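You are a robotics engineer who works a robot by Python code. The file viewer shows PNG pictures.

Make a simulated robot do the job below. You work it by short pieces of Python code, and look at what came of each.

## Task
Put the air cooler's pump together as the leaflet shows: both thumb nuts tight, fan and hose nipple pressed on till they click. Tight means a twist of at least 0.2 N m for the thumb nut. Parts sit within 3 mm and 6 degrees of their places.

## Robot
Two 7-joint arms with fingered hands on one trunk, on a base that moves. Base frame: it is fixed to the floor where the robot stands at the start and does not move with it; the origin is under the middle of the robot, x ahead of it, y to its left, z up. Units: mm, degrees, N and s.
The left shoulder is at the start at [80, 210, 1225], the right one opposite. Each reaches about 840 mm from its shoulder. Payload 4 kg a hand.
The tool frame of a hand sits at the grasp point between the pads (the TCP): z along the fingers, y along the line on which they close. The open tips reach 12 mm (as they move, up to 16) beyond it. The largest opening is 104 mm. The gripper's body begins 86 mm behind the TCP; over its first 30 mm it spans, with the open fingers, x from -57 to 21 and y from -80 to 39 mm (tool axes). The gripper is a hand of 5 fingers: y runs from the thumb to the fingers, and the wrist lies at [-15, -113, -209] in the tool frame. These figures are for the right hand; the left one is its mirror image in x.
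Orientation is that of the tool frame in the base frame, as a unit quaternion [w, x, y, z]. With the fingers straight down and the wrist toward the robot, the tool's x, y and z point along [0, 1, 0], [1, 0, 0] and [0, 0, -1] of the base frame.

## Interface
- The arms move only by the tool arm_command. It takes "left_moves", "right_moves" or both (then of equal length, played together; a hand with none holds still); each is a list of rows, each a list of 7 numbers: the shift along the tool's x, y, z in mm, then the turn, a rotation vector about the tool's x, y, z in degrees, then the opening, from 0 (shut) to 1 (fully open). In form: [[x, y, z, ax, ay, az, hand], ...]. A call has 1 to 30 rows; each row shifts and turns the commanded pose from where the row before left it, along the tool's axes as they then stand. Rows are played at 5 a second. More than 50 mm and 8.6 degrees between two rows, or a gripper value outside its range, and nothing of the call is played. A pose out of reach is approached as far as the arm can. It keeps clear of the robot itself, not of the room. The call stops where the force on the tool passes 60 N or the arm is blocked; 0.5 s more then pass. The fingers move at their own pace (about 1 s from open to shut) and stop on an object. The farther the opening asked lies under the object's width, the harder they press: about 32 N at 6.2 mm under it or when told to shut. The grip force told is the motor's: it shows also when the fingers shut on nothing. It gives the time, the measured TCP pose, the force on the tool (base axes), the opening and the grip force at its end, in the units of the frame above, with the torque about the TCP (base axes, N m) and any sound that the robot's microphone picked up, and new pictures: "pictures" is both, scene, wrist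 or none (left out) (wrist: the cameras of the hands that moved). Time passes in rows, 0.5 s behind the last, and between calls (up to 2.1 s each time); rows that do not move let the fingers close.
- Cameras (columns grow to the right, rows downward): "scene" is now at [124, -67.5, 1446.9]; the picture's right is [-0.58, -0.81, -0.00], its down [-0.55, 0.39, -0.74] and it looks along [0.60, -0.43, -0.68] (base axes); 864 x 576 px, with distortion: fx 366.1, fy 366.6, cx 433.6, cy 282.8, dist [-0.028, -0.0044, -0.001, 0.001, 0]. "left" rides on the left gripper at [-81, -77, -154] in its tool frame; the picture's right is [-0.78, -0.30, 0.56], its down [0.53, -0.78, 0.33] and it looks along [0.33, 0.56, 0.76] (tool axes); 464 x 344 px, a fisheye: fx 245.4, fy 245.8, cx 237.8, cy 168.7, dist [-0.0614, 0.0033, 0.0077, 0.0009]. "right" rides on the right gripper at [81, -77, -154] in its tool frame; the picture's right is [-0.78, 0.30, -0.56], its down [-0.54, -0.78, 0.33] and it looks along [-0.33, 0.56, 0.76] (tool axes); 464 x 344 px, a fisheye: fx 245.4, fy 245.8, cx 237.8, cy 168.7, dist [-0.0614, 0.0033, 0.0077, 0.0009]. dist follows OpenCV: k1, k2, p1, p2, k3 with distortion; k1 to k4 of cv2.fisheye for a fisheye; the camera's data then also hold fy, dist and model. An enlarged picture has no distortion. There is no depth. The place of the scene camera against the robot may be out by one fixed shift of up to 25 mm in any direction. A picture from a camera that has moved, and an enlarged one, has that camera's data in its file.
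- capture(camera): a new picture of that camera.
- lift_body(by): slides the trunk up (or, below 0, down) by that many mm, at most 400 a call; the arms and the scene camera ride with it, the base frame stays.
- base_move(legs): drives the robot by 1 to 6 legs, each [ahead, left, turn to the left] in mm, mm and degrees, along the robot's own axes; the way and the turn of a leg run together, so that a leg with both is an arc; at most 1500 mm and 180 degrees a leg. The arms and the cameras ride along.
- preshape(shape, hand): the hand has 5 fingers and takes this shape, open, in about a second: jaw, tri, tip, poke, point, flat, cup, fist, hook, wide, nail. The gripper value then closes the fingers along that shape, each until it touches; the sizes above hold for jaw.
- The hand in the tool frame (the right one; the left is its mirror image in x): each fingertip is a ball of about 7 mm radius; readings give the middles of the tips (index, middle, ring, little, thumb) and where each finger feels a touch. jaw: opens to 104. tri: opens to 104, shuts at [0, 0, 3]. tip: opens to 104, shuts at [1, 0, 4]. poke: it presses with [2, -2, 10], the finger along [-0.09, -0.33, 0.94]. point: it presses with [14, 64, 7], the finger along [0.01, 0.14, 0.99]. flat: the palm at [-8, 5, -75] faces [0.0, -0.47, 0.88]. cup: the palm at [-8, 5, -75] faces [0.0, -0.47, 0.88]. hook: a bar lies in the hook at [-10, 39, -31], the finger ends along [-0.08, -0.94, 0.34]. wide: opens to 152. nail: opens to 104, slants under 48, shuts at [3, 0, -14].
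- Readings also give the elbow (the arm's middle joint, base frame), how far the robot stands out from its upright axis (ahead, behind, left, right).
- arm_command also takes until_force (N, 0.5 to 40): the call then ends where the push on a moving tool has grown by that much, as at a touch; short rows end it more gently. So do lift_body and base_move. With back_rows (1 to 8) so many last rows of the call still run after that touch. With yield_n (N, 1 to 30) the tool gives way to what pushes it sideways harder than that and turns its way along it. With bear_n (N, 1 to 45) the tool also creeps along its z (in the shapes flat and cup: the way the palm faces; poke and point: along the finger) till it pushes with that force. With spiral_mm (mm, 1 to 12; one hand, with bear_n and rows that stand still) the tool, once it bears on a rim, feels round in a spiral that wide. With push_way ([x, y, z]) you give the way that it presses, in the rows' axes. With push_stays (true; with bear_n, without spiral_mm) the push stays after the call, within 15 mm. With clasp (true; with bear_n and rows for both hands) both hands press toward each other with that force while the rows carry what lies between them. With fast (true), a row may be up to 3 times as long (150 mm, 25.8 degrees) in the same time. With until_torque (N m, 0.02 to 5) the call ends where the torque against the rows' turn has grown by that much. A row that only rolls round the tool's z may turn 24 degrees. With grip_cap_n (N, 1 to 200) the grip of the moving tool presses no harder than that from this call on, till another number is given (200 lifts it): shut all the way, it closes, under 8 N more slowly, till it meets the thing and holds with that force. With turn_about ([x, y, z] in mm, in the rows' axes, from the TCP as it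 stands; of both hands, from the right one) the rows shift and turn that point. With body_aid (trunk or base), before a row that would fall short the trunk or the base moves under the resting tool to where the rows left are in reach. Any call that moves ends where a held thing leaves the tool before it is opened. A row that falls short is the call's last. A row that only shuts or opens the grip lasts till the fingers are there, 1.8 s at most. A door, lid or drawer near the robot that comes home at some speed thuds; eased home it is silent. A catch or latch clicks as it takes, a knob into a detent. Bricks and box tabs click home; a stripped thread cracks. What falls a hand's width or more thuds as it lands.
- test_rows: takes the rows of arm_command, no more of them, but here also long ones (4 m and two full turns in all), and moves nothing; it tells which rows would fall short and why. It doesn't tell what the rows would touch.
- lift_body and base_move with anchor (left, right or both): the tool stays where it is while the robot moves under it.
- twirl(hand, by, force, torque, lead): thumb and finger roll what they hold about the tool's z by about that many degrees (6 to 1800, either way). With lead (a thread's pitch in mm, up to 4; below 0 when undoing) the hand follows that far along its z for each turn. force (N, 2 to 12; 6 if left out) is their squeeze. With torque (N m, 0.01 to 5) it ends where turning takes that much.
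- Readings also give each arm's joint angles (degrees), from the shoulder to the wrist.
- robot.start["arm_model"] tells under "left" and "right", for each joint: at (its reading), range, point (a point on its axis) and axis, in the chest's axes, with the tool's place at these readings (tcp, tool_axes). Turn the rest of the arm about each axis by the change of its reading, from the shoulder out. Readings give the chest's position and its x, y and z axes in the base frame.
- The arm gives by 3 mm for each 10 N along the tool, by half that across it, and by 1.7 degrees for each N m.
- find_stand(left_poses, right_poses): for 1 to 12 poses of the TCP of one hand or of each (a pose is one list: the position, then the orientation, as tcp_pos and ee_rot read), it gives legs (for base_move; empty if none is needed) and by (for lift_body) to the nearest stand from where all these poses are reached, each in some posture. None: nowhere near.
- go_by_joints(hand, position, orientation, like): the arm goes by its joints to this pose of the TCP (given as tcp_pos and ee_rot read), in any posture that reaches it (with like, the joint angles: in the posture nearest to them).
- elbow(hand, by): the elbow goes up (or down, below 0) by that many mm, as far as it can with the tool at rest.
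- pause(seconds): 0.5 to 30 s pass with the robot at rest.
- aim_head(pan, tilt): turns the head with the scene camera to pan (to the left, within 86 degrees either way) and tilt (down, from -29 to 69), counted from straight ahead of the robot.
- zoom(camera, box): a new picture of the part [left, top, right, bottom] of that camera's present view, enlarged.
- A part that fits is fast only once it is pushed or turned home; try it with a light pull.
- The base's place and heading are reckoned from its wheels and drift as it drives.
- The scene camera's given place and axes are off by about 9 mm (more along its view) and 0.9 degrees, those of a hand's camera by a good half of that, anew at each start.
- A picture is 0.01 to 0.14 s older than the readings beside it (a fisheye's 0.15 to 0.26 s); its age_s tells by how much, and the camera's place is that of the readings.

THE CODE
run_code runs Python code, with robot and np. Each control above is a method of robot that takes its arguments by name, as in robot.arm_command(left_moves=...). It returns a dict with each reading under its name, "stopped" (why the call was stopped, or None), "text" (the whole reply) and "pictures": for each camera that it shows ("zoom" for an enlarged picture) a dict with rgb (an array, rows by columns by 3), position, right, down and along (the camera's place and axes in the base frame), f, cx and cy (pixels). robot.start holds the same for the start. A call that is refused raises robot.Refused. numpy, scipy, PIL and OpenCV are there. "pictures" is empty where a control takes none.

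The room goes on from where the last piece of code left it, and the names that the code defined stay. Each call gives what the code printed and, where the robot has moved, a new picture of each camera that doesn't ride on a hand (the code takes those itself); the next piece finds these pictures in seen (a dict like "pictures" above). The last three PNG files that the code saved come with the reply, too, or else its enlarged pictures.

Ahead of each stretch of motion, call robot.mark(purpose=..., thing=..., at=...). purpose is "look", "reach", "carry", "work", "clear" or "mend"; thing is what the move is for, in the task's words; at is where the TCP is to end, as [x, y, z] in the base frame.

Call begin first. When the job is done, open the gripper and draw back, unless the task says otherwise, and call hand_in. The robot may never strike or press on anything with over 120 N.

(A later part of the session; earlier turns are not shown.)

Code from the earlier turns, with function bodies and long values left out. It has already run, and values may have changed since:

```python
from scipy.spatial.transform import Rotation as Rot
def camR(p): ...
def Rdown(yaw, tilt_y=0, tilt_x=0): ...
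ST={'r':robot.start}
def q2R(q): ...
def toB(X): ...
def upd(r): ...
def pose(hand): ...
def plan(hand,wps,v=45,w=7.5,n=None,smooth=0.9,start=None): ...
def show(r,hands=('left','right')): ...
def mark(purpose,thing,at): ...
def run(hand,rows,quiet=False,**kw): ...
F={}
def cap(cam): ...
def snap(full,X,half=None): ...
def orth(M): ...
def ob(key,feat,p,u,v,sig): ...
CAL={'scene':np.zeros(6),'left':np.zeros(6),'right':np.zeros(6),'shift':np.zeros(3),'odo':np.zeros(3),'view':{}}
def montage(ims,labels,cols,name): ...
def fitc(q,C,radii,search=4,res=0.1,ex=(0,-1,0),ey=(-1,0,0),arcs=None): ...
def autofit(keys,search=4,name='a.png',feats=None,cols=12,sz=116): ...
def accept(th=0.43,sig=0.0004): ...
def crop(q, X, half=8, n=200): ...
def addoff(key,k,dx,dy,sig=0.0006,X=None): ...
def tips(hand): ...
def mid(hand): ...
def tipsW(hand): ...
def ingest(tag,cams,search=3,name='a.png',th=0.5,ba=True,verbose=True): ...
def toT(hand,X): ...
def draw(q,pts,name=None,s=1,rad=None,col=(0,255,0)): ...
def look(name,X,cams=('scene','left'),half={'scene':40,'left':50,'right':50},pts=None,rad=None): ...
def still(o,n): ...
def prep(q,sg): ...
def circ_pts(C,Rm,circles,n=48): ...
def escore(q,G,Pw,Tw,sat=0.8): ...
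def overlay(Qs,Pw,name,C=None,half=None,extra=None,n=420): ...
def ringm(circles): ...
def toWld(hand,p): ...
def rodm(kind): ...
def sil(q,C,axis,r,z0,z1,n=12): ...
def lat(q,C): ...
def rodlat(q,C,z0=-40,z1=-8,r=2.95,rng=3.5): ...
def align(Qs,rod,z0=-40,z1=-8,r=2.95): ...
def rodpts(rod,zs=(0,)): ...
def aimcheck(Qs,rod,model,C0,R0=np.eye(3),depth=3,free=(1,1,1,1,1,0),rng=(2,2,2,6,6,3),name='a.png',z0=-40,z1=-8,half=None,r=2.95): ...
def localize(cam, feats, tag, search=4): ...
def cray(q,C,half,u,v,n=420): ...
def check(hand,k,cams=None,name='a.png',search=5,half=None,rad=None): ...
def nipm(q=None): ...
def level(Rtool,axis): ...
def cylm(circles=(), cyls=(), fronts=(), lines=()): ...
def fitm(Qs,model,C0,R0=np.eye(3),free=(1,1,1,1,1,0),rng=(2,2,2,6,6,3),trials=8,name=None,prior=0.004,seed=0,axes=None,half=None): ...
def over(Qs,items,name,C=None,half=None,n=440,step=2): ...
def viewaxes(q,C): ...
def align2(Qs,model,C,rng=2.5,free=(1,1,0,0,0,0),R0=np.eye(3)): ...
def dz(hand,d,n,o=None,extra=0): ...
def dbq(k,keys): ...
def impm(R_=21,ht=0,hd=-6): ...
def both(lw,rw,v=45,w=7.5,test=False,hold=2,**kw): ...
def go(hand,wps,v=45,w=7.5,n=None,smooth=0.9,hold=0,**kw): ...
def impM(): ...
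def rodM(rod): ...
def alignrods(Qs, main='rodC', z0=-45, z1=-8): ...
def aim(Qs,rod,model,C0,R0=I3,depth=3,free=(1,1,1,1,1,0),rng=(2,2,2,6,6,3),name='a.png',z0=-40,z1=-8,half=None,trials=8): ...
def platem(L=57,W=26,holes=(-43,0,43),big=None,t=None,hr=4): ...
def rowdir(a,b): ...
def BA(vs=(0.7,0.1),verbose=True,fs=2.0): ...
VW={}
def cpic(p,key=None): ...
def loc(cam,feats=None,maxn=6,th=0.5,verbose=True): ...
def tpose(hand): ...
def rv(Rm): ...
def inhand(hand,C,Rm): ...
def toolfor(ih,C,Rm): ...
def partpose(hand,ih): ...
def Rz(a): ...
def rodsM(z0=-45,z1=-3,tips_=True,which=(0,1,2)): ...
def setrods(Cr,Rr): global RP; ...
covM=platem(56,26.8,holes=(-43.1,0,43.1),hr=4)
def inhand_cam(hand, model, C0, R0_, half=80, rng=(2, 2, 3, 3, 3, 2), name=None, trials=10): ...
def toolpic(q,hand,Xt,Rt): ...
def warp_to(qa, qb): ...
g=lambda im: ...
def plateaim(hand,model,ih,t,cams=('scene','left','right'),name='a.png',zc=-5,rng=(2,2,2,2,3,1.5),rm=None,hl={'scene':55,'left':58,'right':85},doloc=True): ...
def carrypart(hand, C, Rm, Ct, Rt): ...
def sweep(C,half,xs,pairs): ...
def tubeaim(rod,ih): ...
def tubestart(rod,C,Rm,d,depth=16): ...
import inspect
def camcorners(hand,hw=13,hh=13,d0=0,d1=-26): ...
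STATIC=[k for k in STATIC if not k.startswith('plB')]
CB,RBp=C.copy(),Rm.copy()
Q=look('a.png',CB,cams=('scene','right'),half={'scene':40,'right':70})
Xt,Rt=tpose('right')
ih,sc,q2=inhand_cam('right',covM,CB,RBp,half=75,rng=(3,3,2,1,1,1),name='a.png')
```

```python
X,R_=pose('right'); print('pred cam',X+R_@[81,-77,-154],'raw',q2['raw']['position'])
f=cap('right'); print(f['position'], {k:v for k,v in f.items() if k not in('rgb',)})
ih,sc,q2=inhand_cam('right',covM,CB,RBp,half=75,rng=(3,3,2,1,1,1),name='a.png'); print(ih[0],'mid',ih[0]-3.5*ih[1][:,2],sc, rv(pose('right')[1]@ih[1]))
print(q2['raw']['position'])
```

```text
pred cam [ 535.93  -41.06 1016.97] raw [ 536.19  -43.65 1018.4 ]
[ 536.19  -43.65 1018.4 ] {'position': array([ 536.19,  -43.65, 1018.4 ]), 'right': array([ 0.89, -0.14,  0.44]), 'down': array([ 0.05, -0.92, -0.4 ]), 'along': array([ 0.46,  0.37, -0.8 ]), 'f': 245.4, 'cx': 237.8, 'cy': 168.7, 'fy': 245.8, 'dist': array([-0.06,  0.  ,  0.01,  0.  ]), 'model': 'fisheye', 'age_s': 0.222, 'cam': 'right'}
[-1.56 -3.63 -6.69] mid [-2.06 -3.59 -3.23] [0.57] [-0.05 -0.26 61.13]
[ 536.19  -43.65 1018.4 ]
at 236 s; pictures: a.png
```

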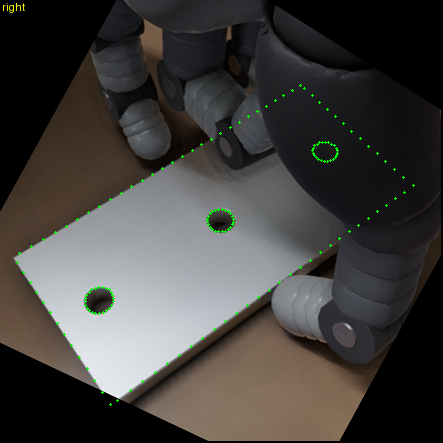

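```python
rr=robot.capture(camera='right'); print([k for k in rr.keys()]); print(rr['text'][:600])
S=robot.start; MOUNT={}
for hd in('left','right'):
    p=S['pictures'][hd]; Rt_=q2R(S[hd+'_ee_rot']); Rc_=orth(np.c_[p['right'],p['down'],p['along']])
    MOUNT[hd]=(Rt_.T@(np.array(p['position'])-S[hd+'_tcp_pos']),Rt_.T@Rc_); print(hd,MOUNT[hd][0],MOUNT[hd][1].round(4).tolist())
```

```text
['stopped', 'text', 'taken', 'pictures']
taken
left [ -79.68  -74.82 -153.71] [[-0.7758, 0.5355, 0.3338], [-0.2964, -0.7762, 0.5564], [0.5571, 0.3327, 0.7609]]
right [  82.12  -75.32 -153.38] [[-0.7761, -0.5353, -0.3334], [0.2963, -0.7763, 0.5564], [-0.5566, 0.333, 0.7611]]
at 236 s; pictures: none, as the robot has not moved
```

```python
for hd in('left','right'):
    p=cap(hd); X,R_=pose(hd); print(hd,R_.T@(p['position']-X), rv(R_.T@orth(camR(p))@MOUNT[hd][1].T))
p=Q['right']['raw']; print('t234',p['position'], pose('right')[1].T@(p['position']-[621.25,-5.26,852.4]))
print(ST['r']['right_tcp_pos'],ST['r']['right_ee_rot'],ST['r']['left_tcp_pos'])
print(CAL['right'],CAL['left'])
```

```text
left [ -81.5   -78.88 -153.5 ] [ 0.02 -0.04 -0.06]
right [  79.75  -79.16 -155.6 ] [ 0.1  -0.04  0.05]
t234 [ 533.76  -42.29 1015.5 ] [  81.08  -75.5  -152.82]
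[765.2, -474.8, 852.7] [-0.064, 0.434, 0.898, 0.027] [645.2, -187.2, 1051.1]
[ 0.9   2.19  2.35  0.05  0.19 -0.43] [-3.06  0.99  5.07 -0.06  0.21 -0.02]
at 236 s; pictures: none, as the robot has not moved
```

```python
NOM={'right':np.array([81,-77,-154.]),'left':np.array([-81,-77,-154.])}
def rawtool(hand,p):
    Rt_=orth(camR(p))@MOUNT[hand][1].T; return np.array(p['position'])-Rt_@NOM[hand],Rt_
LT={}
_loc0=loc
def loc(cam,feats=None,maxn=6,th=0.5,verbose=True):
    _loc0(cam,feats,maxn,th,verbose)
    if cam!='scene': LT[(ST['r']['time'],cam)]=rawtool(cam,cap(cam))
def tpose(hand):
    key=(ST['r']['time'],hand); v=VW.get(key)
    if v is None or key not in LT:
        X,R_=pose(hand); return X,R_
    X,R_=LT[key]; cpos=X+R_@NOM[hand]; dR=Rot.from_rotvec(np.radians(v[3:])).as_matrix()
    return cpos+v[:3]+dR@(X-cpos),dR@R_
def inhand_cam(hand,model,C0,R0_,half=80,rng=(2,2,3,3,3,2),name=None,trials=10,free=(1,1,1,1,1,1)):
    key=(ST['r']['time'],hand); sv=VW.pop(key,None)
    f=cap(hand); q=cpic(snap(f,C0,half)); C,Rm,sc=fitm({hand:q},model,C0,R0_,free=free,rng=rng,name=name,trials=trials)
    X,R_=rawtool(hand,f)
    if sv is not None: VW[key]=sv
    return (R_.T@(C-X),R_.T@Rm),sc,q
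ih,sc,q2=inhand_cam('right',covM,CB,RBp,half=75,rng=(3,3,2,1,1,1)); print(ih[0],'mid',ih[0]-3.5*ih[1][:,2],sc)
loc('right',feats=STATIC+['plBn','plBc'])
Xt,Rt=tpose('right'); print(Xt,'plate in tool',Rt.T@(np.r_[CB[:2],854.1]-Xt))
```

```text
[-0.11 -1.17 -5.18] mid [-0.6  -1.12 -1.71] [0.57]
loc right ['plBn', 'plBc', 'nutR'] [-0.15  3.02 -2.52 -0.04 -0.07 -0.04] res 0.4
[624.24  -2.71 851.6 ] plate in tool [-0.58 -1.62 -2.59]
at 236 s; pictures: 1209_zoom.png, 1210_zoom.png, 1211_zoom.png
```

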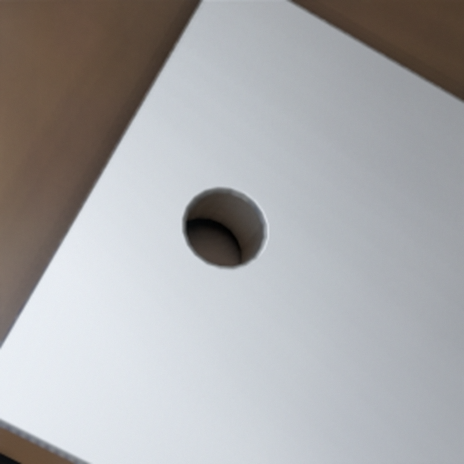

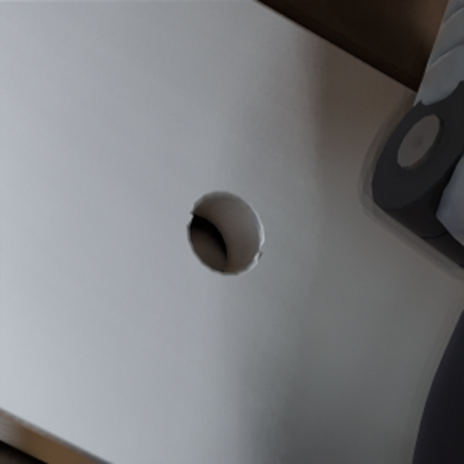

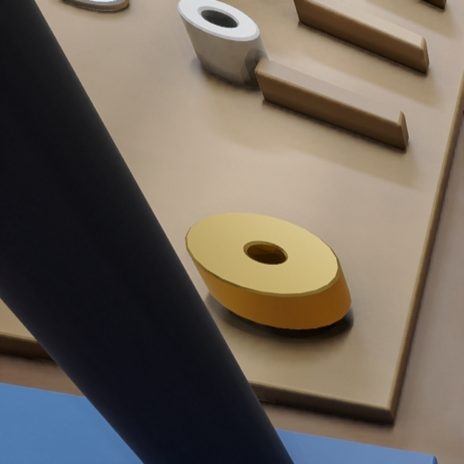

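```python
src=inspect.getsource(_loc0).replace("sg=np.array([.7]*3+[.1]*3)*(0.3 if cam=='scene' else 1.2)","sg=np.array([.7]*3+[.1]*3)*0.3 if cam=='scene' else np.array([1.4]*3+[.1]*3)").replace('def loc(','def _loc1(')
exec(src); _loc0=_loc1
r=run('right',still(0,4),bear_n=5,grip_cap_n=12); print(tips('right'))
mark('carry','steel plate',F['rodC']+[0,0,-30])
r=run('right',dz('right',4,1)+dz('right',10,2)+still(0,3)); print(tips('right'))
Q=look('a.png',CB+[0,0,10],cams=('scene','right'),half={'scene':45,'right':75})
```

```text
right t 237.4 X [625.25  -3.67 849.8 ] yaw 61.3 z [-0.12  0.07 -0.99] F [0.19 0.84 4.  ] M [0.01 0.   0.  ] open 51.1 grip 5.2 q [8.5, 67.8, -77.2, 35.9, 98.4, -54.7, -44.6]
  > left_mean force : [-0.12, -0.27, -0.56]
  > right_mean force : [0.13, -0.17, 4.28]
  > right_touch : [[-0.5, 26.8, -8.1], None, None, None, [-0.2, -27.0, -8.3]]
  > right joints allow a turn about the tool's z of : [120.0, -20.0]
[[  0.7  31.2 -13.3]
 [ -9.7  -3.9 -52.4]
 [-25.1  -5.6 -60. ]
 [-36.5  -7.6 -66.7]
 [ -0.3 -31.9 -11.8]]
right t 239.0 X [625.21  -4.34 861.5 ] yaw 61.6 z [-0.12  0.06 -0.99] F [-0.75  0.23 -1.7 ] M [-0.03  0.01 -0.02] open 52.0 grip 11.7 q [9.4, 68.7, -77.3, 37.9, 97.6, -55.7, -42.6]
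  > left_mean force : [0.17, 0.17, 0.05]
  > right_mean force : [-0.1, -0.18, -0.88]
  > right_touch : [[-3.1, 26.6, -4.7], None, None, None, [-2.2, -27.3, -2.8]]
  > right joints allow a turn about the tool's z of : [120.0, -20.0]
[[  1.   29.8 -11.7]
 [ -8.9  -3.8 -58.4]
 [-25.5  -4.7 -63.6]
 [-36.2  -5.9 -69. ]
 [  0.6 -31.  -12.4]]
at 239 s; pictures: scene, a.png
```

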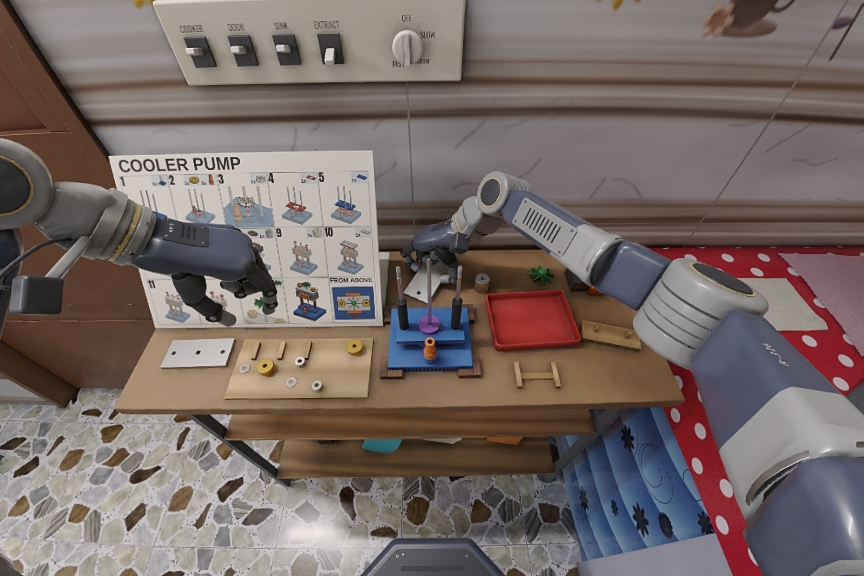

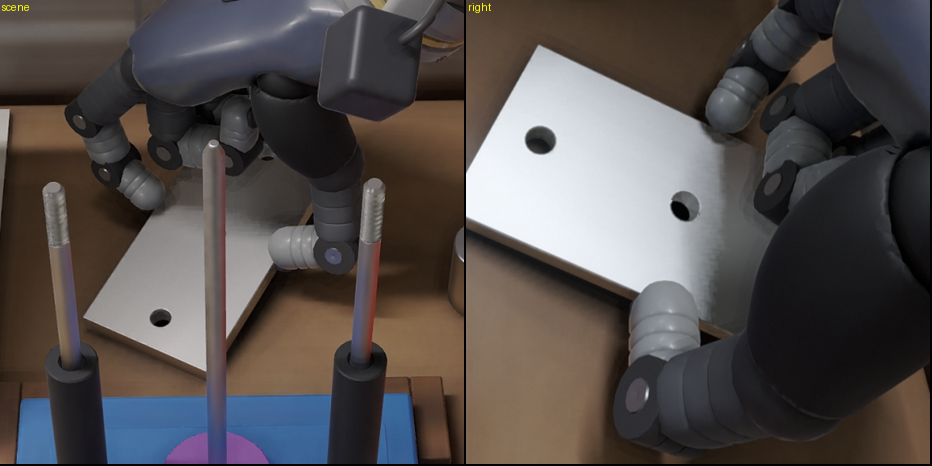

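```python
loc('right')
Q=look(None,CB+[0,0,10],cams=('scene','right'),half={'scene':45,'right':75})
best=None
for tx in(-10,-5,0,5):
    R0_=RBp@Rot.from_rotvec([np.radians(tx),0,0]).as_matrix()
    C,Rm,sc=fitm(Q,covM,CB+[0,0,8],R0_,free=(1,1,1,1,1,1),rng=(2,2,4,4,4,2),trials=8)
    print(tx,C,rv(RBp.T@Rm),sc)
    if best is None or sum(sc)>sum(best[2]): best=(C,Rm,sc)
C,Rm,sc=best; over(Q,[(covM,C,Rm)],'a.png',half=75)
print([ (C+Rm@[a,b,-7]).round(1) for a in(-26.8,26.8) for b in(-56,56)])
ih=inhand('right',C,Rm); print(ih[0],rv(ih[1]@np.array([[0,1,0],[1,0,0],[0,0,-1.]]).T))
```

```text
loc right ['nutR', 'spA'] [ 1.04  1.31 -0.71 -0.03 -0.03  0.01] res 0.3
-10 [625.24  -3.44 864.9 ] [-7.89 -0.82  0.09] [0.48, 0.52]
-5 [625.38  -3.37 864.64] [-7.48 -0.99  0.16] [0.48, 0.51]
0 [625.75  -3.07 863.81] [-6.6  -1.64  0.72] [0.47, 0.5]
5 [625.76  -2.71 863.05] [-5.47 -1.88  1.05] [0.44, 0.48]
[array([662. , -54. , 865.3]), array([564.7,  -0.7, 849.9]), array([687.6,  -6.9, 866. ]), array([590.3,  46.3, 850.7])]
[-0.36  0.41 -4.46] [ -1.12 -15.77   0.  ]
at 239 s; pictures: a.png
```

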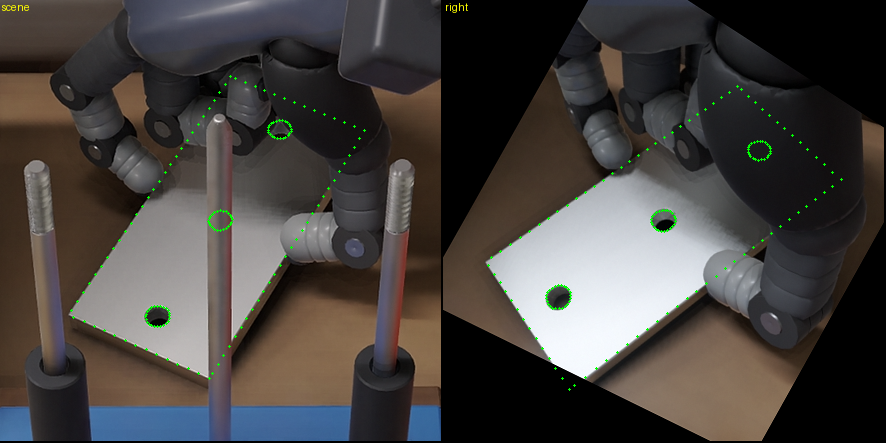

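```python
X,R_=pose('right'); Xt,Rt=tpose('right')
mark('mend','steel plate',X+[12,-5,-8])
r=run('right',dz('right',[8,-3.3,-2.5],2)+dz('right',[4,-1.7,-4.8],2))
X,R_=pose('right')
RB0=Rdown(61.4,0)
r=run('right',still(0.56,1),grip_cap_n=200)
rows=plan('right',[(X+[-0.3,0.2,3],RB0,0.56)],w=4)+still(0.56,3)
r=run('right',rows); print(tips('right'))
loc('right')
Q=look(None,CB+[12,-5,0],cams=('scene','right'),half={'scene':45,'right':75})
C,Rm,sc=fitm(Q,covM,CB+[13,-4,0],RBp,free=(1,1,0,0,0,1),rng=(4,4,1,1,1,3),name='a.png',half=75,trials=12)
print(C,rv(Rm),sc); Xt,Rt=tpose('right'); print(Xt,'yaw',np.degrees(np.arctan2(Rt[1,1],Rt[0,1])),Rt[:,2],Rt.T@(C-Xt))
ih,sc,q2=inhand_cam('right',covM,C,Rm,half=75,rng=(3,3,2,1,1,1)); print(ih[0],sc)
```

```text
right t 240.1 X [636.39  -8.94 854.3 ] yaw 61.6 z [-0.12  0.06 -0.99] F [ 0.2  -0.46 -1.3 ] M [0.   0.02 0.  ] open 52.0 grip 11.6 q [6.3, 68.9, -75.1, 30.8, 99.3, -56.6, -47.7]
  > right_touch : [[-4.4, 27.0, -5.6], None, None, None, [-2.9, -26.6, -2.4]]
  > right joints allow a turn about the tool's z of : [120.0, -10.0]
right t 241.2 X [636.25  -9.11 854.8 ] yaw 61.6 z [-0.12  0.06 -0.99] F [0.67 0.72 0.3 ] M [ 0.01 -0.02 -0.03] open 57.7 grip 0.0 q [6.4, 68.9, -75.1, 30.9, 99.2, -56.6, -47.6]
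  > left_mean force : [-0.1, 0.13, 0.17]
  > right_mean force : [0.36, 0.19, -0.25]
  > right joints allow a turn about the tool's z of : [120.0, -10.0]
right t 242.8 X [637.59  -6.91 855.  ] yaw 61.0 z [ 0. -0. -1.] F [ 0.21  0.52 -0.5 ] M [ 0.01 -0.01 -0.01] open 58.5 grip 0.0 q [11.1, 68.5, -80.5, 43.2, 90.6, -49.3, -38.7]
  > left_mean force : [-0.14, 0.38, 0.21]
  > right_mean force : [-0.17, 0.1, -0.24]
  > right joints allow a turn about the tool's z of : [120.0, -30.0]
[[  0.1  35.9  -5.6]
 [ -8.7  -4.3 -46.8]
 [-24.5  -6.5 -56.1]
 [-37.1  -8.  -62.5]
 [ -0.7 -36.6  -7.1]]
right no features
[637.49  -8.56 857.42] [ 0.    0.   61.29] [0.45, 0.48]
[637.59  -6.91 855.  ] yaw 61.048564789332964 [ 0. -0. -1.] [-0.73 -1.5  -2.42]
[-1.13 -0.14 -0.92] [0.55]
at 243 s; pictures: scene, a.png
```

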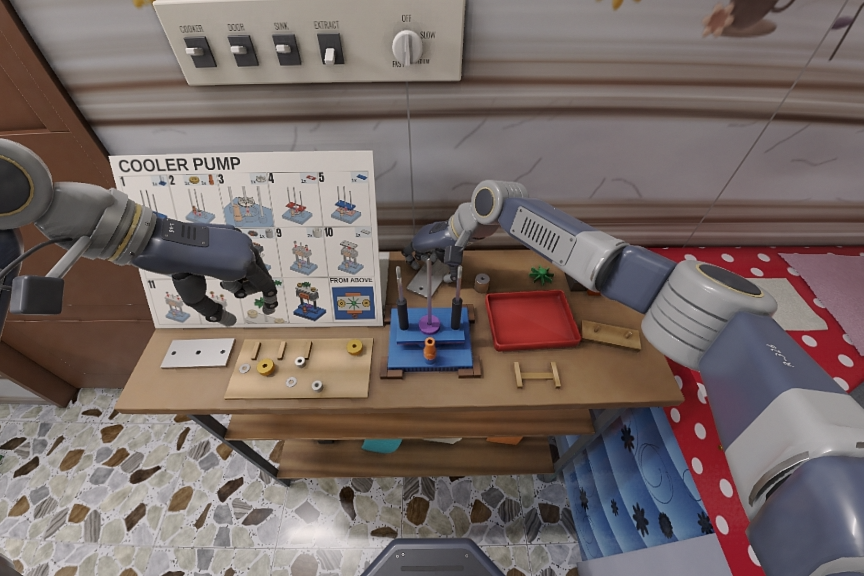

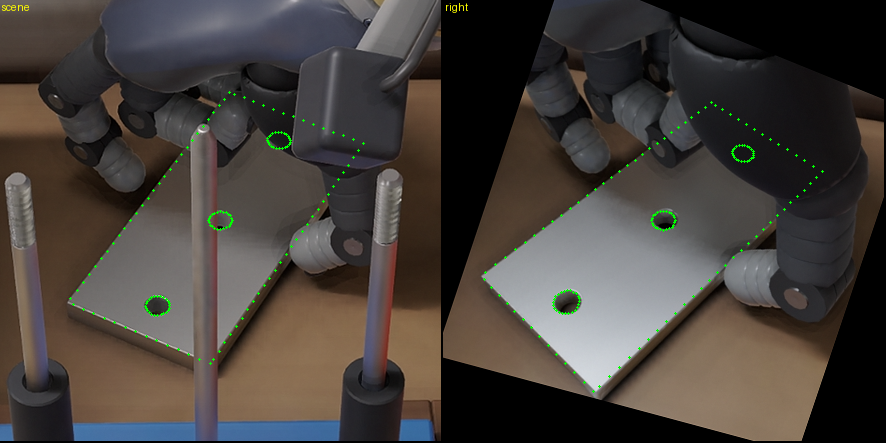

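```python
CB,RBp=C.copy(),Rm.copy()
r=run('right',[[-0.7,0,2.0,0,0,0,0.56],[0,0,1.5,0,0,0,0.56]]+still(0.56,1),bear_n=5)
ih,sc,q2=inhand_cam('right',covM,CB,RBp,half=75,rng=(3,3,2,1,1,1)); print(ih[0],sc)
r=run('right',still(0,4),bear_n=6,grip_cap_n=12); print(tips('right'))
ih,sc,q2=inhand_cam('right',covM,CB,RBp,half=75,rng=(3,3,2,2,2,1),name='a.png'); print(ih[0],rv(ih[1]@np.array([[0,1,0],[1,0,0],[0,0,-1.]]).T),sc)
```

```text
right t 243.6 X [636.05  -8.65 852.4 ] yaw 61.0 z [ 0.01 -0.   -1.  ] F [-0.23 -0.75  7.5 ] M [-0.16  0.04  0.  ] open 57.9 grip 0.0 q [10.5, 68.0, -80.1, 42.1, 90.7, -49.0, -39.7]
  > right_touch : [[2.9, 35.2, 1.9], None, None, None, [-3.1, -35.5, 2.2]]
  > right joints allow a turn about the tool's z of : [120.0, -20.0]
[-1.09 -0.19 -5.73] [0.54]
right t 244.9 X [637.73  -8.26 849.1 ] yaw 61.0 z [ 0. -0. -1.] F [0.05 0.13 5.  ] M [-0.01  0.03 -0.02] open 51.2 grip 8.6 q [10.3, 67.6, -79.9, 41.6, 90.7, -48.7, -40.2]
  > left_mean force : [0.06, -0.03, -0.03]
  > right_mean force : [-0.26, -0.07, 2.87]
  > right_touch : [[0.2, 26.9, -10.1], None, None, None, [1.4, -27.0, -9.8]]
  > right joints allow a turn about the tool's z of : [120.0, -20.0]
[[  1.3  30.9 -11.9]
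 [ -8.9  -4.5 -52.2]
 [-24.6  -5.4 -60.3]
 [-36.   -7.4 -65.7]
 [  1.8 -32.5 -12. ]]
[ -0.58  -0.17 -10.57] [ 0.04  0.48 -0.27] [0.51]
at 245 s; pictures: scene, a.png
```

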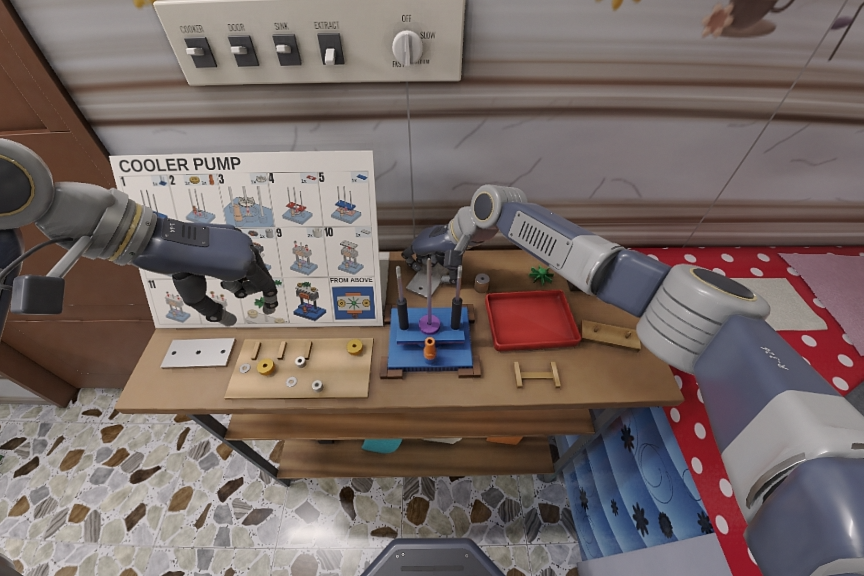

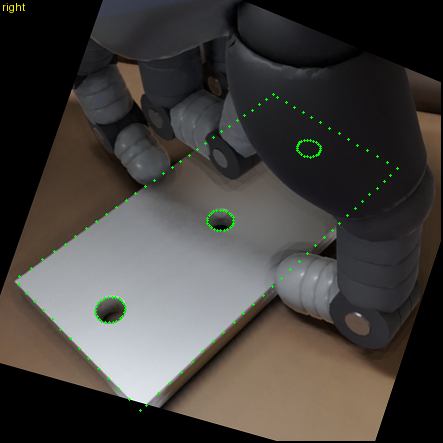

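```python
mark('carry','steel plate',F['rodC']+[0,0,-30])
FL=np.array([[0,1,0],[1,0,0],[0,0,-1.]])
r=run('right',dz('right',6,4)+still(0,2)); print(tips('right'))
ih,sc,q2=inhand_cam('right',covM,CB+[0,0,1],RBp,half=75,rng=(3,3,3,3,3,1),name='a.png'); print(ih[0],rv(ih[1]@FL.T),sc)
```

```text
right t 246.3 X [635.66  -7.73 851.6 ] yaw 60.9 z [ 0. -0. -1.] F [-0.05  1.39 -0.2 ] M [-0.02  0.06  0.01] open 52.2 grip 5.3 q [10.7, 67.9, -79.9, 42.4, 90.4, -49.2, -39.4]
  > left_mean force : [0.43, 0.12, 0.06]
  > right_mean force : [0.28, -0.01, 1.16]
  > right_touch : [[-3.6, 27.2, -5.1], None, None, None, [-0.1, -26.6, -5.9]]
  > right joints allow a turn about the tool's z of : [120.0, -30.0]
[[  1.4  29.4 -11.5]
 [ -8.9  -4.5 -52.2]
 [-25.3  -6.3 -61.1]
 [-35.8  -6.2 -66.7]
 [  0.1 -31.2 -11.6]]
[-1.02  0.3  -6.4 ] [-0.62  0.11 -0.09] [0.51]
at 246 s; pictures: scene, a.png
```

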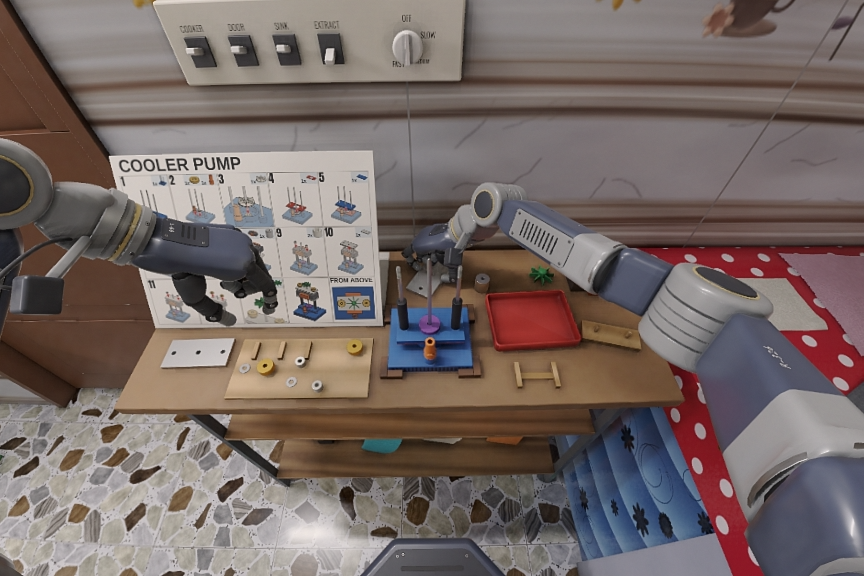

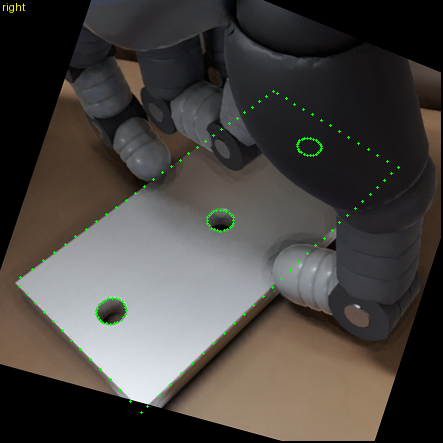

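```python
r=run('right',still(0,1)+dz('right',3,2)+dz('right',12,3)+still(0,3)); print(tips('right'))
ih,sc,q2=inhand_cam('right',covM,CB+[0,0,12],RBp,half=75,rng=(3,3,4,6,6,1),name='a.png',trials=14); print(ih[0],rv(ih[1]@FL.T),sc)
```

```text
right t 248.2 X [635.97  -9.22 866.2 ] yaw 60.9 z [ 0. -0. -1.] F [ 0.85  0.04 -1.8 ] M [-0.01 -0.    0.  ] open 52.4 grip 12.1 q [11.6, 69.1, -79.7, 44.4, 89.7, -50.5, -37.6]
  > left_mean force : [-0.08, 0.25, 0.03]
  > right_mean force : [-0.31, -0.2, -1.46]
  > right_touch : [[-4.0, 27.4, -4.7], None, None, None, [-1.9, -26.7, -3.2]]
  > right joints allow a turn about the tool's z of : [120.0, -30.0]
[[  1.4  29.4 -11.5]
 [ -9.2  -3.  -57.8]
 [-24.9  -4.2 -65.2]
 [-37.6  -6.9 -70.4]
 [  1.  -31.7 -10.2]]
[-0.47  0.69 -4.76] [-0.52 -8.5   0.02] [0.49]
at 248 s; pictures: scene, a.png
```

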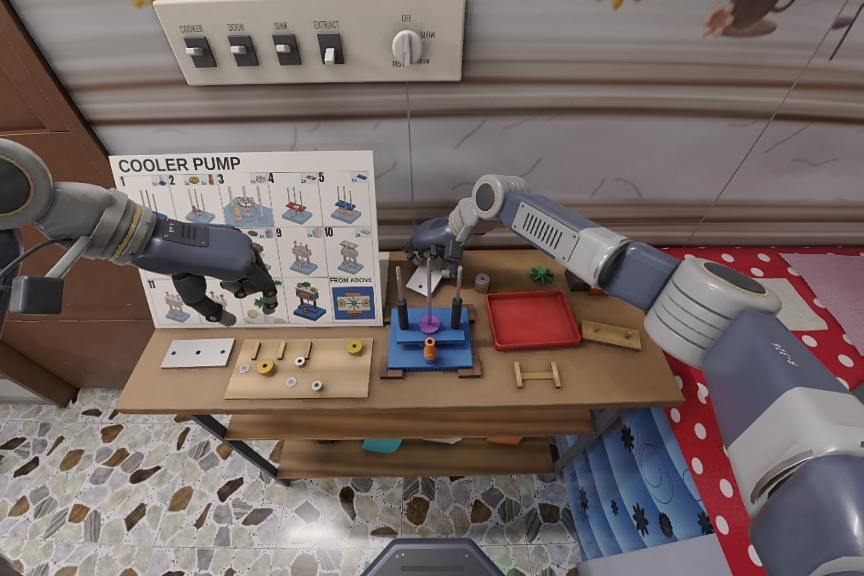

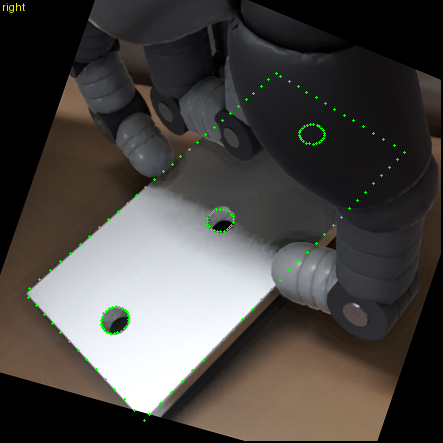

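```python
X,R_=pose('right'); C0,R0_=X+R_@ih[0],R_@ih[1]
r=upd(robot.pause(seconds=1.0)); show(r,['right'])
ih,sc,q2=inhand_cam('right',covM,C0,R0_,half=75,rng=(2,2,2,4,4,1),name='a.png',trials=14); print(ih[0],rv(ih[1]@FL.T),sc)
```

```text
right t 249.2 X [636.01  -9.32 866.1 ] yaw 60.9 z [ 0. -0. -1.] F [ 1.69 -0.15 -1.4 ] M [0.04 0.01 0.02] open 52.4 grip 12.3 q [11.6, 69.1, -79.7, 44.4, 89.7, -50.4, -37.6]
  > left_mean force : [-0.11, 0.03, 0.15]
  > right_mean force : [0.08, 0.03, -1.19]
  > right_touch : [[-4.2, 27.0, -4.7], None, None, None, [-2.5, -27.0, -3.2]]
[-0.33  0.75 -4.99] [-0.59 -9.9   0.23] [0.5]
at 249 s; pictures: scene, a.png
```

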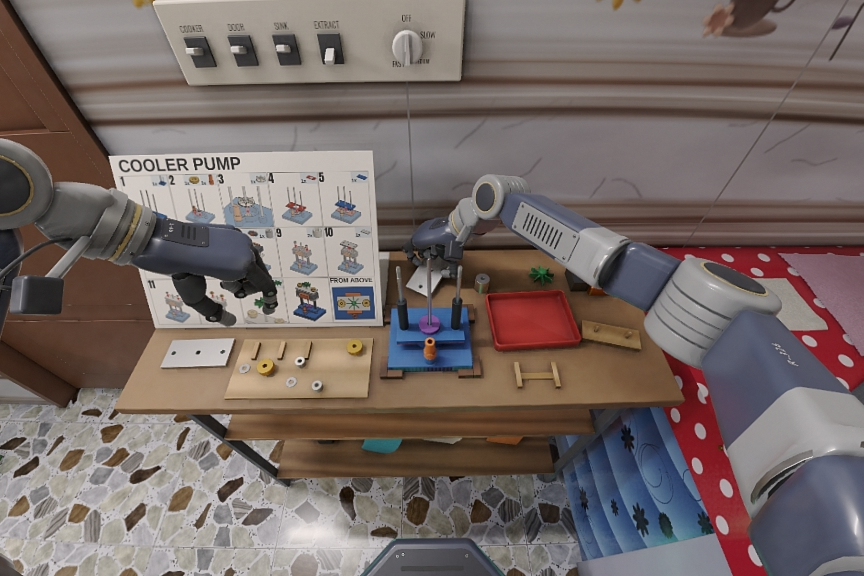

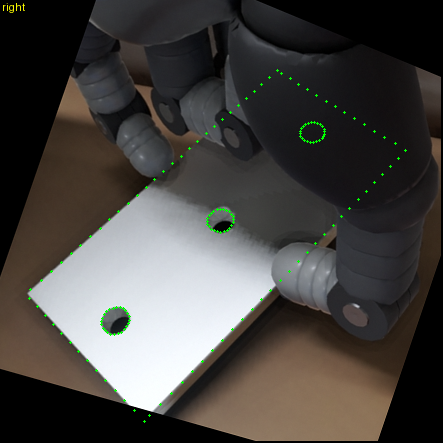

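```python
X,R_=pose('right')
mark('mend','steel plate',X+[0,0,-14])
r=run('right',dz('right',-10,2)+dz('right',-3.2,1)+still(0,1),quiet=True)
r=run('right',[[0,0,-0.5,0,0,0,0.55]],grip_cap_n=200,quiet=True)
r=run('right',[[2.6,0,0,0,0,0,0.55]]+still(0.55,1))
ih,sc,q2=inhand_cam('right',covM,CB,RBp,half=75,rng=(3,3,2,1,1,1),name='a.png',free=(1,1,1,0,0,1)); print(ih[0],rv(ih[1]@FL.T),sc)
```

```text
right t 251.6 X [635.45  -6.73 855.1 ] yaw 60.9 z [ 0. -0. -1.] F [-0.54 -0.77  1.  ] M [-0.01 -0.01  0.03] open 56.1 grip 0.1 q [11.0, 67.8, -79.4, 43.5, 89.2, -49.5, -38.5]
  > right_touch : [None, None, None, None, [0.2, -26.8, -2.8]]
  > right joints allow a turn about the tool's z of : [120.0, -30.0]
[-0.47  0.8  -3.47] [-0.09  0.24  0.37] [0.51]
at 252 s; pictures: scene, a.png
```

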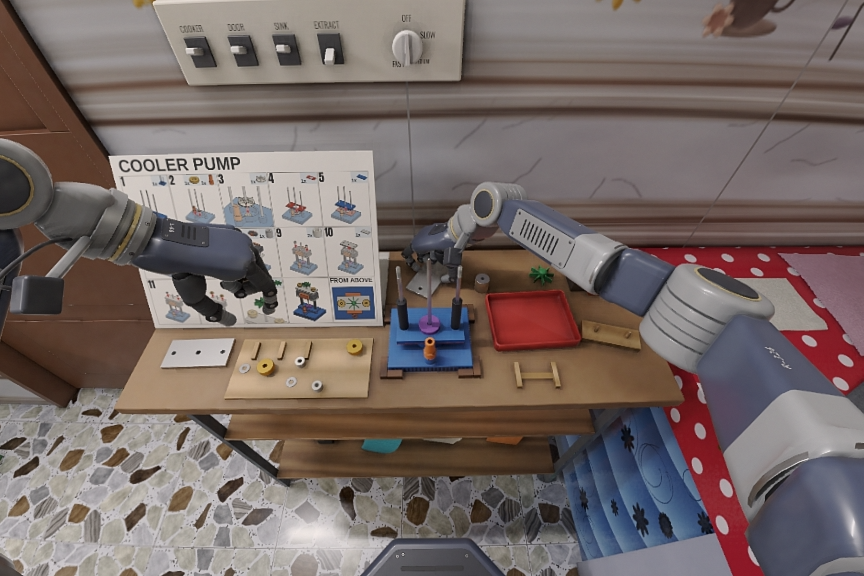

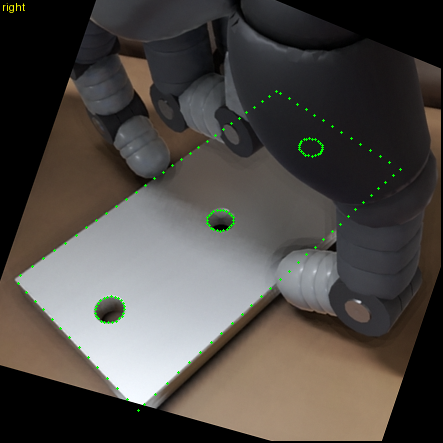

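```python
print(tips('right'))
Q=look(None,CB,cams=('scene',),half={'scene':45,'right':75})
C,Rm,sc=fitm(Q,covM,CB,RBp,free=(1,1,0,0,0,1),rng=(4,4,1,1,1,3),name='a.png',half=75,trials=12); print(C,rv(Rm),sc,'before',CB, toT('right',C))
ih,sc,q2=inhand_cam('right',covM,C,Rm,half=75,rng=(3,3,2,1,1,1),name='b.png',free=(1,1,1,0,0,1)); print(ih[0],rv(ih[1]@FL.T),sc)
```

```text
[[  0.   31.9  -7.9]
 [ -9.2  -3.  -57.8]
 [-24.9  -4.2 -65.2]
 [-37.4  -5.8 -70.6]
 [  0.1 -33.   -8.3]]
[637.1   -7.1  857.42] [ 0.    0.   60.54] [0.47] before [637.49  -8.56 857.42] [-1.63  0.48 -2.32]
[-0.39  0.61 -3.72] [-0.09  0.24  0.6 ] [0.51]
at 252 s; pictures: a.png, b.png
```

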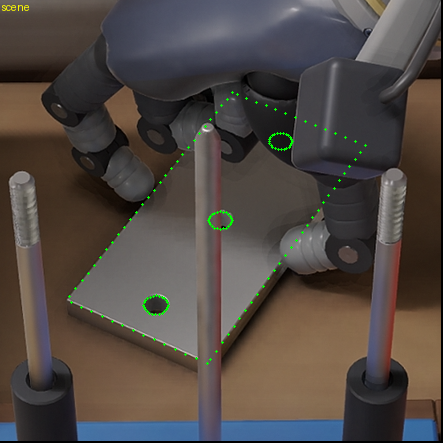

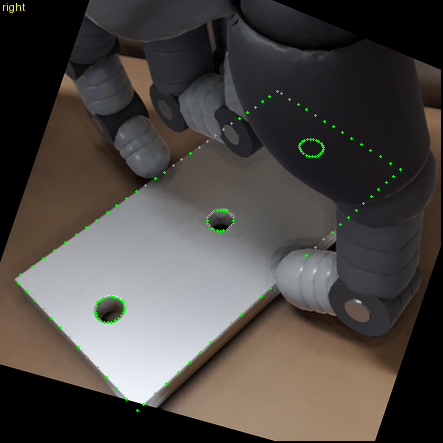

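```python
r=run('right',[[0,0,0,0,0,0,0.59],[1.4,0.4,0,0,0,0,0.59],[1.3,0.4,0,0,0,0,0.59]]+still(0.59,1)); print(tips('right'))
ih,sc,q2=inhand_cam('right',covM,C,Rm,half=75,rng=(3,3,2,1,1,1),name='b.png',free=(1,1,1,0,0,1)); print(ih[0],rv(ih[1]@FL.T),sc)
```

```text
right t 252.9 X [631.74  -6.68 854.  ] yaw 60.9 z [ 0. -0. -1.] F [ 0.42 -0.47  1.5 ] M [ 0.    0.   -0.04] open 60.3 grip 0.1 q [11.3, 67.6, -79.7, 44.3, 88.9, -49.3, -37.8]
  > right_touch : [[3.7, 34.5, 4.4], None, None, None, [1.3, -27.1, -4.8]]
  > right joints allow a turn about the tool's z of : [120.0, -30.0]
[[  0.8  34.5  -3.5]
 [ -9.2  -3.  -57.8]
 [-24.9  -4.2 -65.2]
 [-37.4  -5.8 -70.6]
 [  0.9 -33.9  -5.3]]
[-4.67  0.26 -3.86] [-0.01  0.08  0.92] [0.52]
at 253 s; pictures: scene, b.png
```

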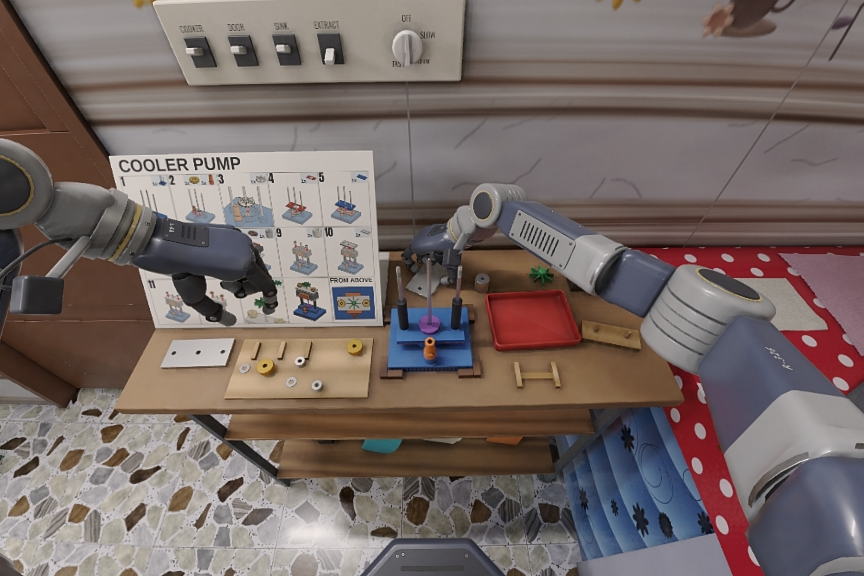

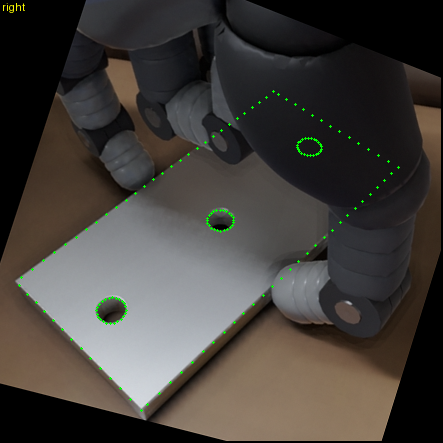

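```python
r=run('right',still(0,4),bear_n=3,grip_cap_n=12); print(tips('right'))
ih,sc,q2=inhand_cam('right',covM,C,Rm,half=75,rng=(3,3,2,1,1,1),free=(1,1,1,0,0,1)); print(ih[0],rv(ih[1]@FL.T),sc)
mark('carry','steel plate',F['rodC']+[0,0,-30])
up=float(np.clip(-5.5-ih[0][2],0,5))+1.5
r=run('right',dz('right',up,3)+still(0,2)+dz('right',3,2)+dz('right',12,3)+still(0,3)); print(tips('right'))
ih,sc,q2=inhand_cam('right',covM,C+[0,0,13],Rm,half=75,rng=(3,3,4,6,6,1),name='a.png',trials=14); print(ih[0],rv(ih[1]@FL.T),sc)
```

```text
right t 256.8 X [633.21  -6.05 850.1 ] yaw 60.9 z [ 0. -0. -1.] F [-0.52  0.21  2.9 ] M [ 0.02 -0.03 -0.02] open 0.0 grip 12.1 q [10.9, 67.2, -79.4, 43.6, 88.9, -49.1, -38.4]
  > left_mean force : [0.12, -0.03, -0.04]
  > right_mean force : [-0.18, 0.03, 1.83]
  > right joints allow a turn about the tool's z of : [120.0, -30.0]
[[  4.1   3.  -13.7]
 [ -7.8  -2.2 -51.4]
 [-25.3  -6.6 -60.3]
 [-36.4  -6.5 -65.6]
 [  2.2  -6.7 -16.2]]
[-5.27  4.9  -7.63] [-0.01  0.09  0.81] [0.42]
right t 259.6 X [633.16  -5.42 868.6 ] yaw 60.9 z [ 0. -0. -1.] F [-0.75 -0.54 -0.1 ] M [ 0.02 -0.02 -0.02] open 0.0 grip 11.8 q [11.7, 68.7, -79.1, 45.6, 88.2, -50.6, -36.4]
  > left_mean force : [-0.45, -0.02, 0.07]
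  > right_mean force : [-0.04, -0.13, 0.2]
  > right joints allow a turn about the tool's z of : [120.0, -30.0]
[[  4.1   3.  -13.7]
 [ -7.9  -2.  -58.7]
 [-25.2  -3.9 -65.3]
 [-36.7  -5.9 -69.4]
 [  2.2  -6.7 -16.2]]
[-2.96  1.44  1.82] [ 4.06 -0.54  1.41] [0.4]
at 260 s; pictures: scene, a.png
```

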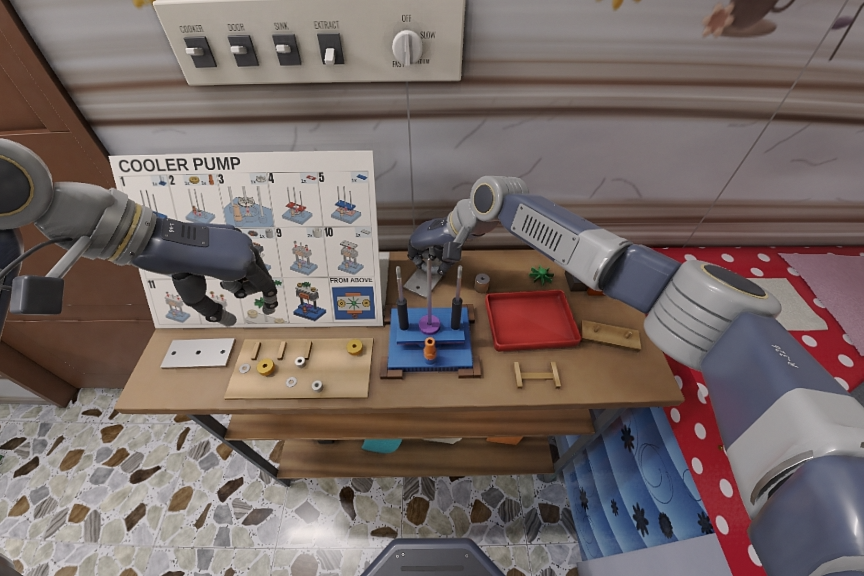

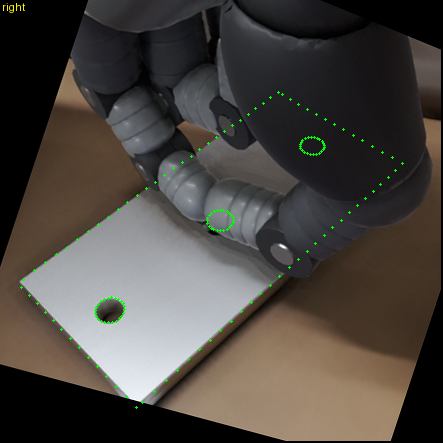

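```python
Q=look(None,CB,cams=('scene',),half={'scene':45,'right':75})
C,Rm,sc=fitm(Q,covM,np.array([639,-3.5,857.42]),Rz(60.3),free=(1,1,0,0,0,1),rng=(4,4,1,1,1,3),half=75,trials=12); print(C,rv(Rm),sc)
ih,sc,q2=inhand_cam('right',covM,C,Rm,half=75,rng=(3,3,2,1,1,1),free=(1,1,1,0,0,1),name='a.png'); print(ih[0],rv(ih[1]@FL.T),sc, toT('right',C))
```

```text
[639.42  -2.52 857.42] [ 0.    0.   59.42] [0.46]
[-4.47  4.96  9.5 ] [-0.14  0.18  1.72] [0.45] [-4.03  5.59 11.19]
at 260 s; pictures: a.png
```

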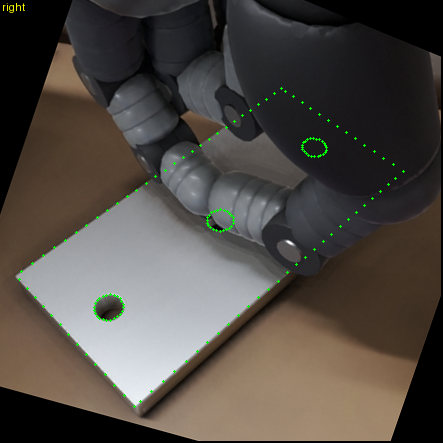

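```python
CB,RBp=C.copy(),Rm.copy()
mark('mend','steel plate',np.r_[CB[:2],852])
r=run('right',[[-0.2,2.0,0,0,0,0.5,0.56],[-0.2,2.0,1,0,0,0.5,0.56],[-0.1,1.4,3,0,0,0.5,0.56],[0,0,3,0,0,0,0.56],[0,0,2,0,0,0,0.56]]+still(0.56,1),grip_cap_n=200); print(tips('right'))
ih,sc,q2=inhand_cam('right',covM,CB,RBp,half=75,rng=(3,3,2,1,1,1),free=(1,1,1,0,0,1),name='a.png'); print(ih[0],rv(ih[1]@FL.T),sc, toT('right',CB))
```

```text
right t 261.1 X [635.41  -0.23 857.5 ] yaw 59.7 z [-0. -0. -1.] F [-0.05 -0.13 -0.2 ] M [ 0.03  0.01 -0.03] open 57.7 grip 0.0 q [10.2, 68.0, -79.0, 43.7, 87.6, -49.4, -35.6]
  > right joints allow a turn about the tool's z of : [120.0, -30.0]
[[  0.4  35.7  -6.1]
 [ -8.9  -3.8 -47.1]
 [-25.1  -6.7 -56.5]
 [-35.6  -8.7 -61.3]
 [ -0.5 -36.7  -7.1]]
[-4.76  0.17  0.2 ] [-0.3  -0.07  0.21] [0.52] [-4.62  0.05  0.08]
at 261 s; pictures: scene, a.png
```

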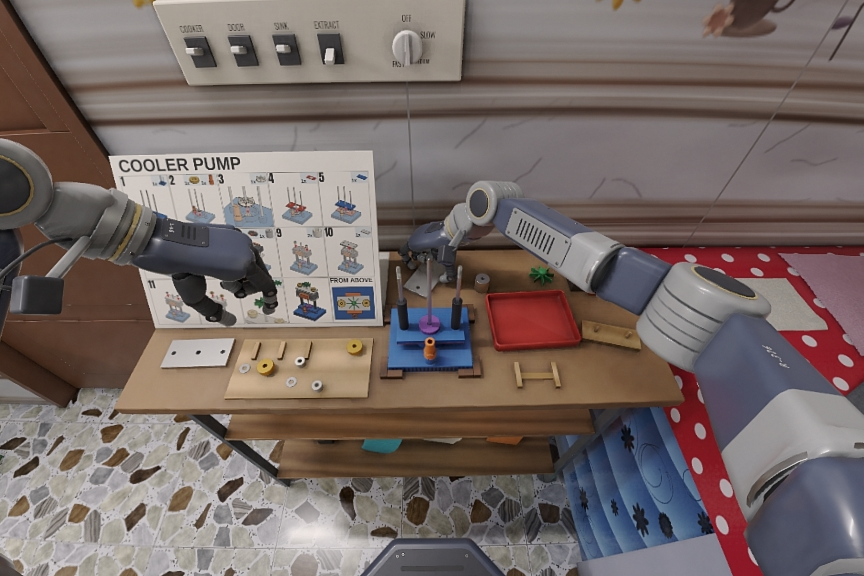

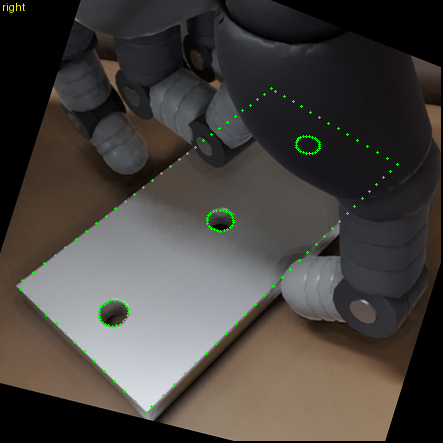

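```python
r=run('right',[[-0.5,0.5,2.5,0,0,0,0.56],[0,0,2.5,0,0,0,0.56],[0,0,1.0,0,0,0,0.56]]+still(0.56,1),bear_n=5)
assert r.get('right_touch') and r['right_touch'][0] and r['right_touch'][4], 'not both down'
r=run('right',still(0,4),bear_n=6,grip_cap_n=12); print(tips('right'))
ih,sc,q2=inhand_cam('right',covM,CB,RBp,half=75,rng=(3,3,2,2,2,1),name='a.png'); print(ih[0],rv(ih[1]@FL.T),sc)
```

```text
right t 262.4 X [636.73   0.77 852.3 ] yaw 59.8 z [-0. -0. -1.] F [-1.55 -0.44  7.  ] M [-0.04 -0.02  0.06] open 58.0 grip 0.1 q [9.4, 67.3, -78.3, 42.1, 87.8, -48.9, -37.0]
  > right_touch : [[2.8, 33.7, 1.6], None, None, None, [-4.5, -35.4, 1.7]]
  > right joints allow a turn about the tool's z of : [120.0, -30.0]
right t 263.6 X [636.7    0.32 847.8 ] yaw 59.5 z [ 0.  0. -1.] F [-0.12 -0.49  3.9 ] M [-0.04  0.05  0.02] open 50.9 grip 5.2 q [9.3, 66.9, -78.3, 41.8, 87.6, -48.5, -37.1]
  > left_mean force : [0.09, 0.1, 0.06]
  > right_mean force : [0.35, 0.39, 2.91]
  > right_touch : [[0.2, 25.0, -10.1], None, None, None, [0.0, -27.9, -9.7]]
  > right joints allow a turn about the tool's z of : [120.0, -30.0]
[[  0.8  31.2 -11.9]
 [ -8.2  -4.4 -52. ]
 [-24.5  -5.9 -59.7]
 [-37.4  -7.7 -66.3]
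 [ -0.2 -32.9 -12. ]]
[-4.65  0.19 -9.18] [-0.34  0.18  0.38] [0.5]
at 264 s; pictures: scene, a.png
```

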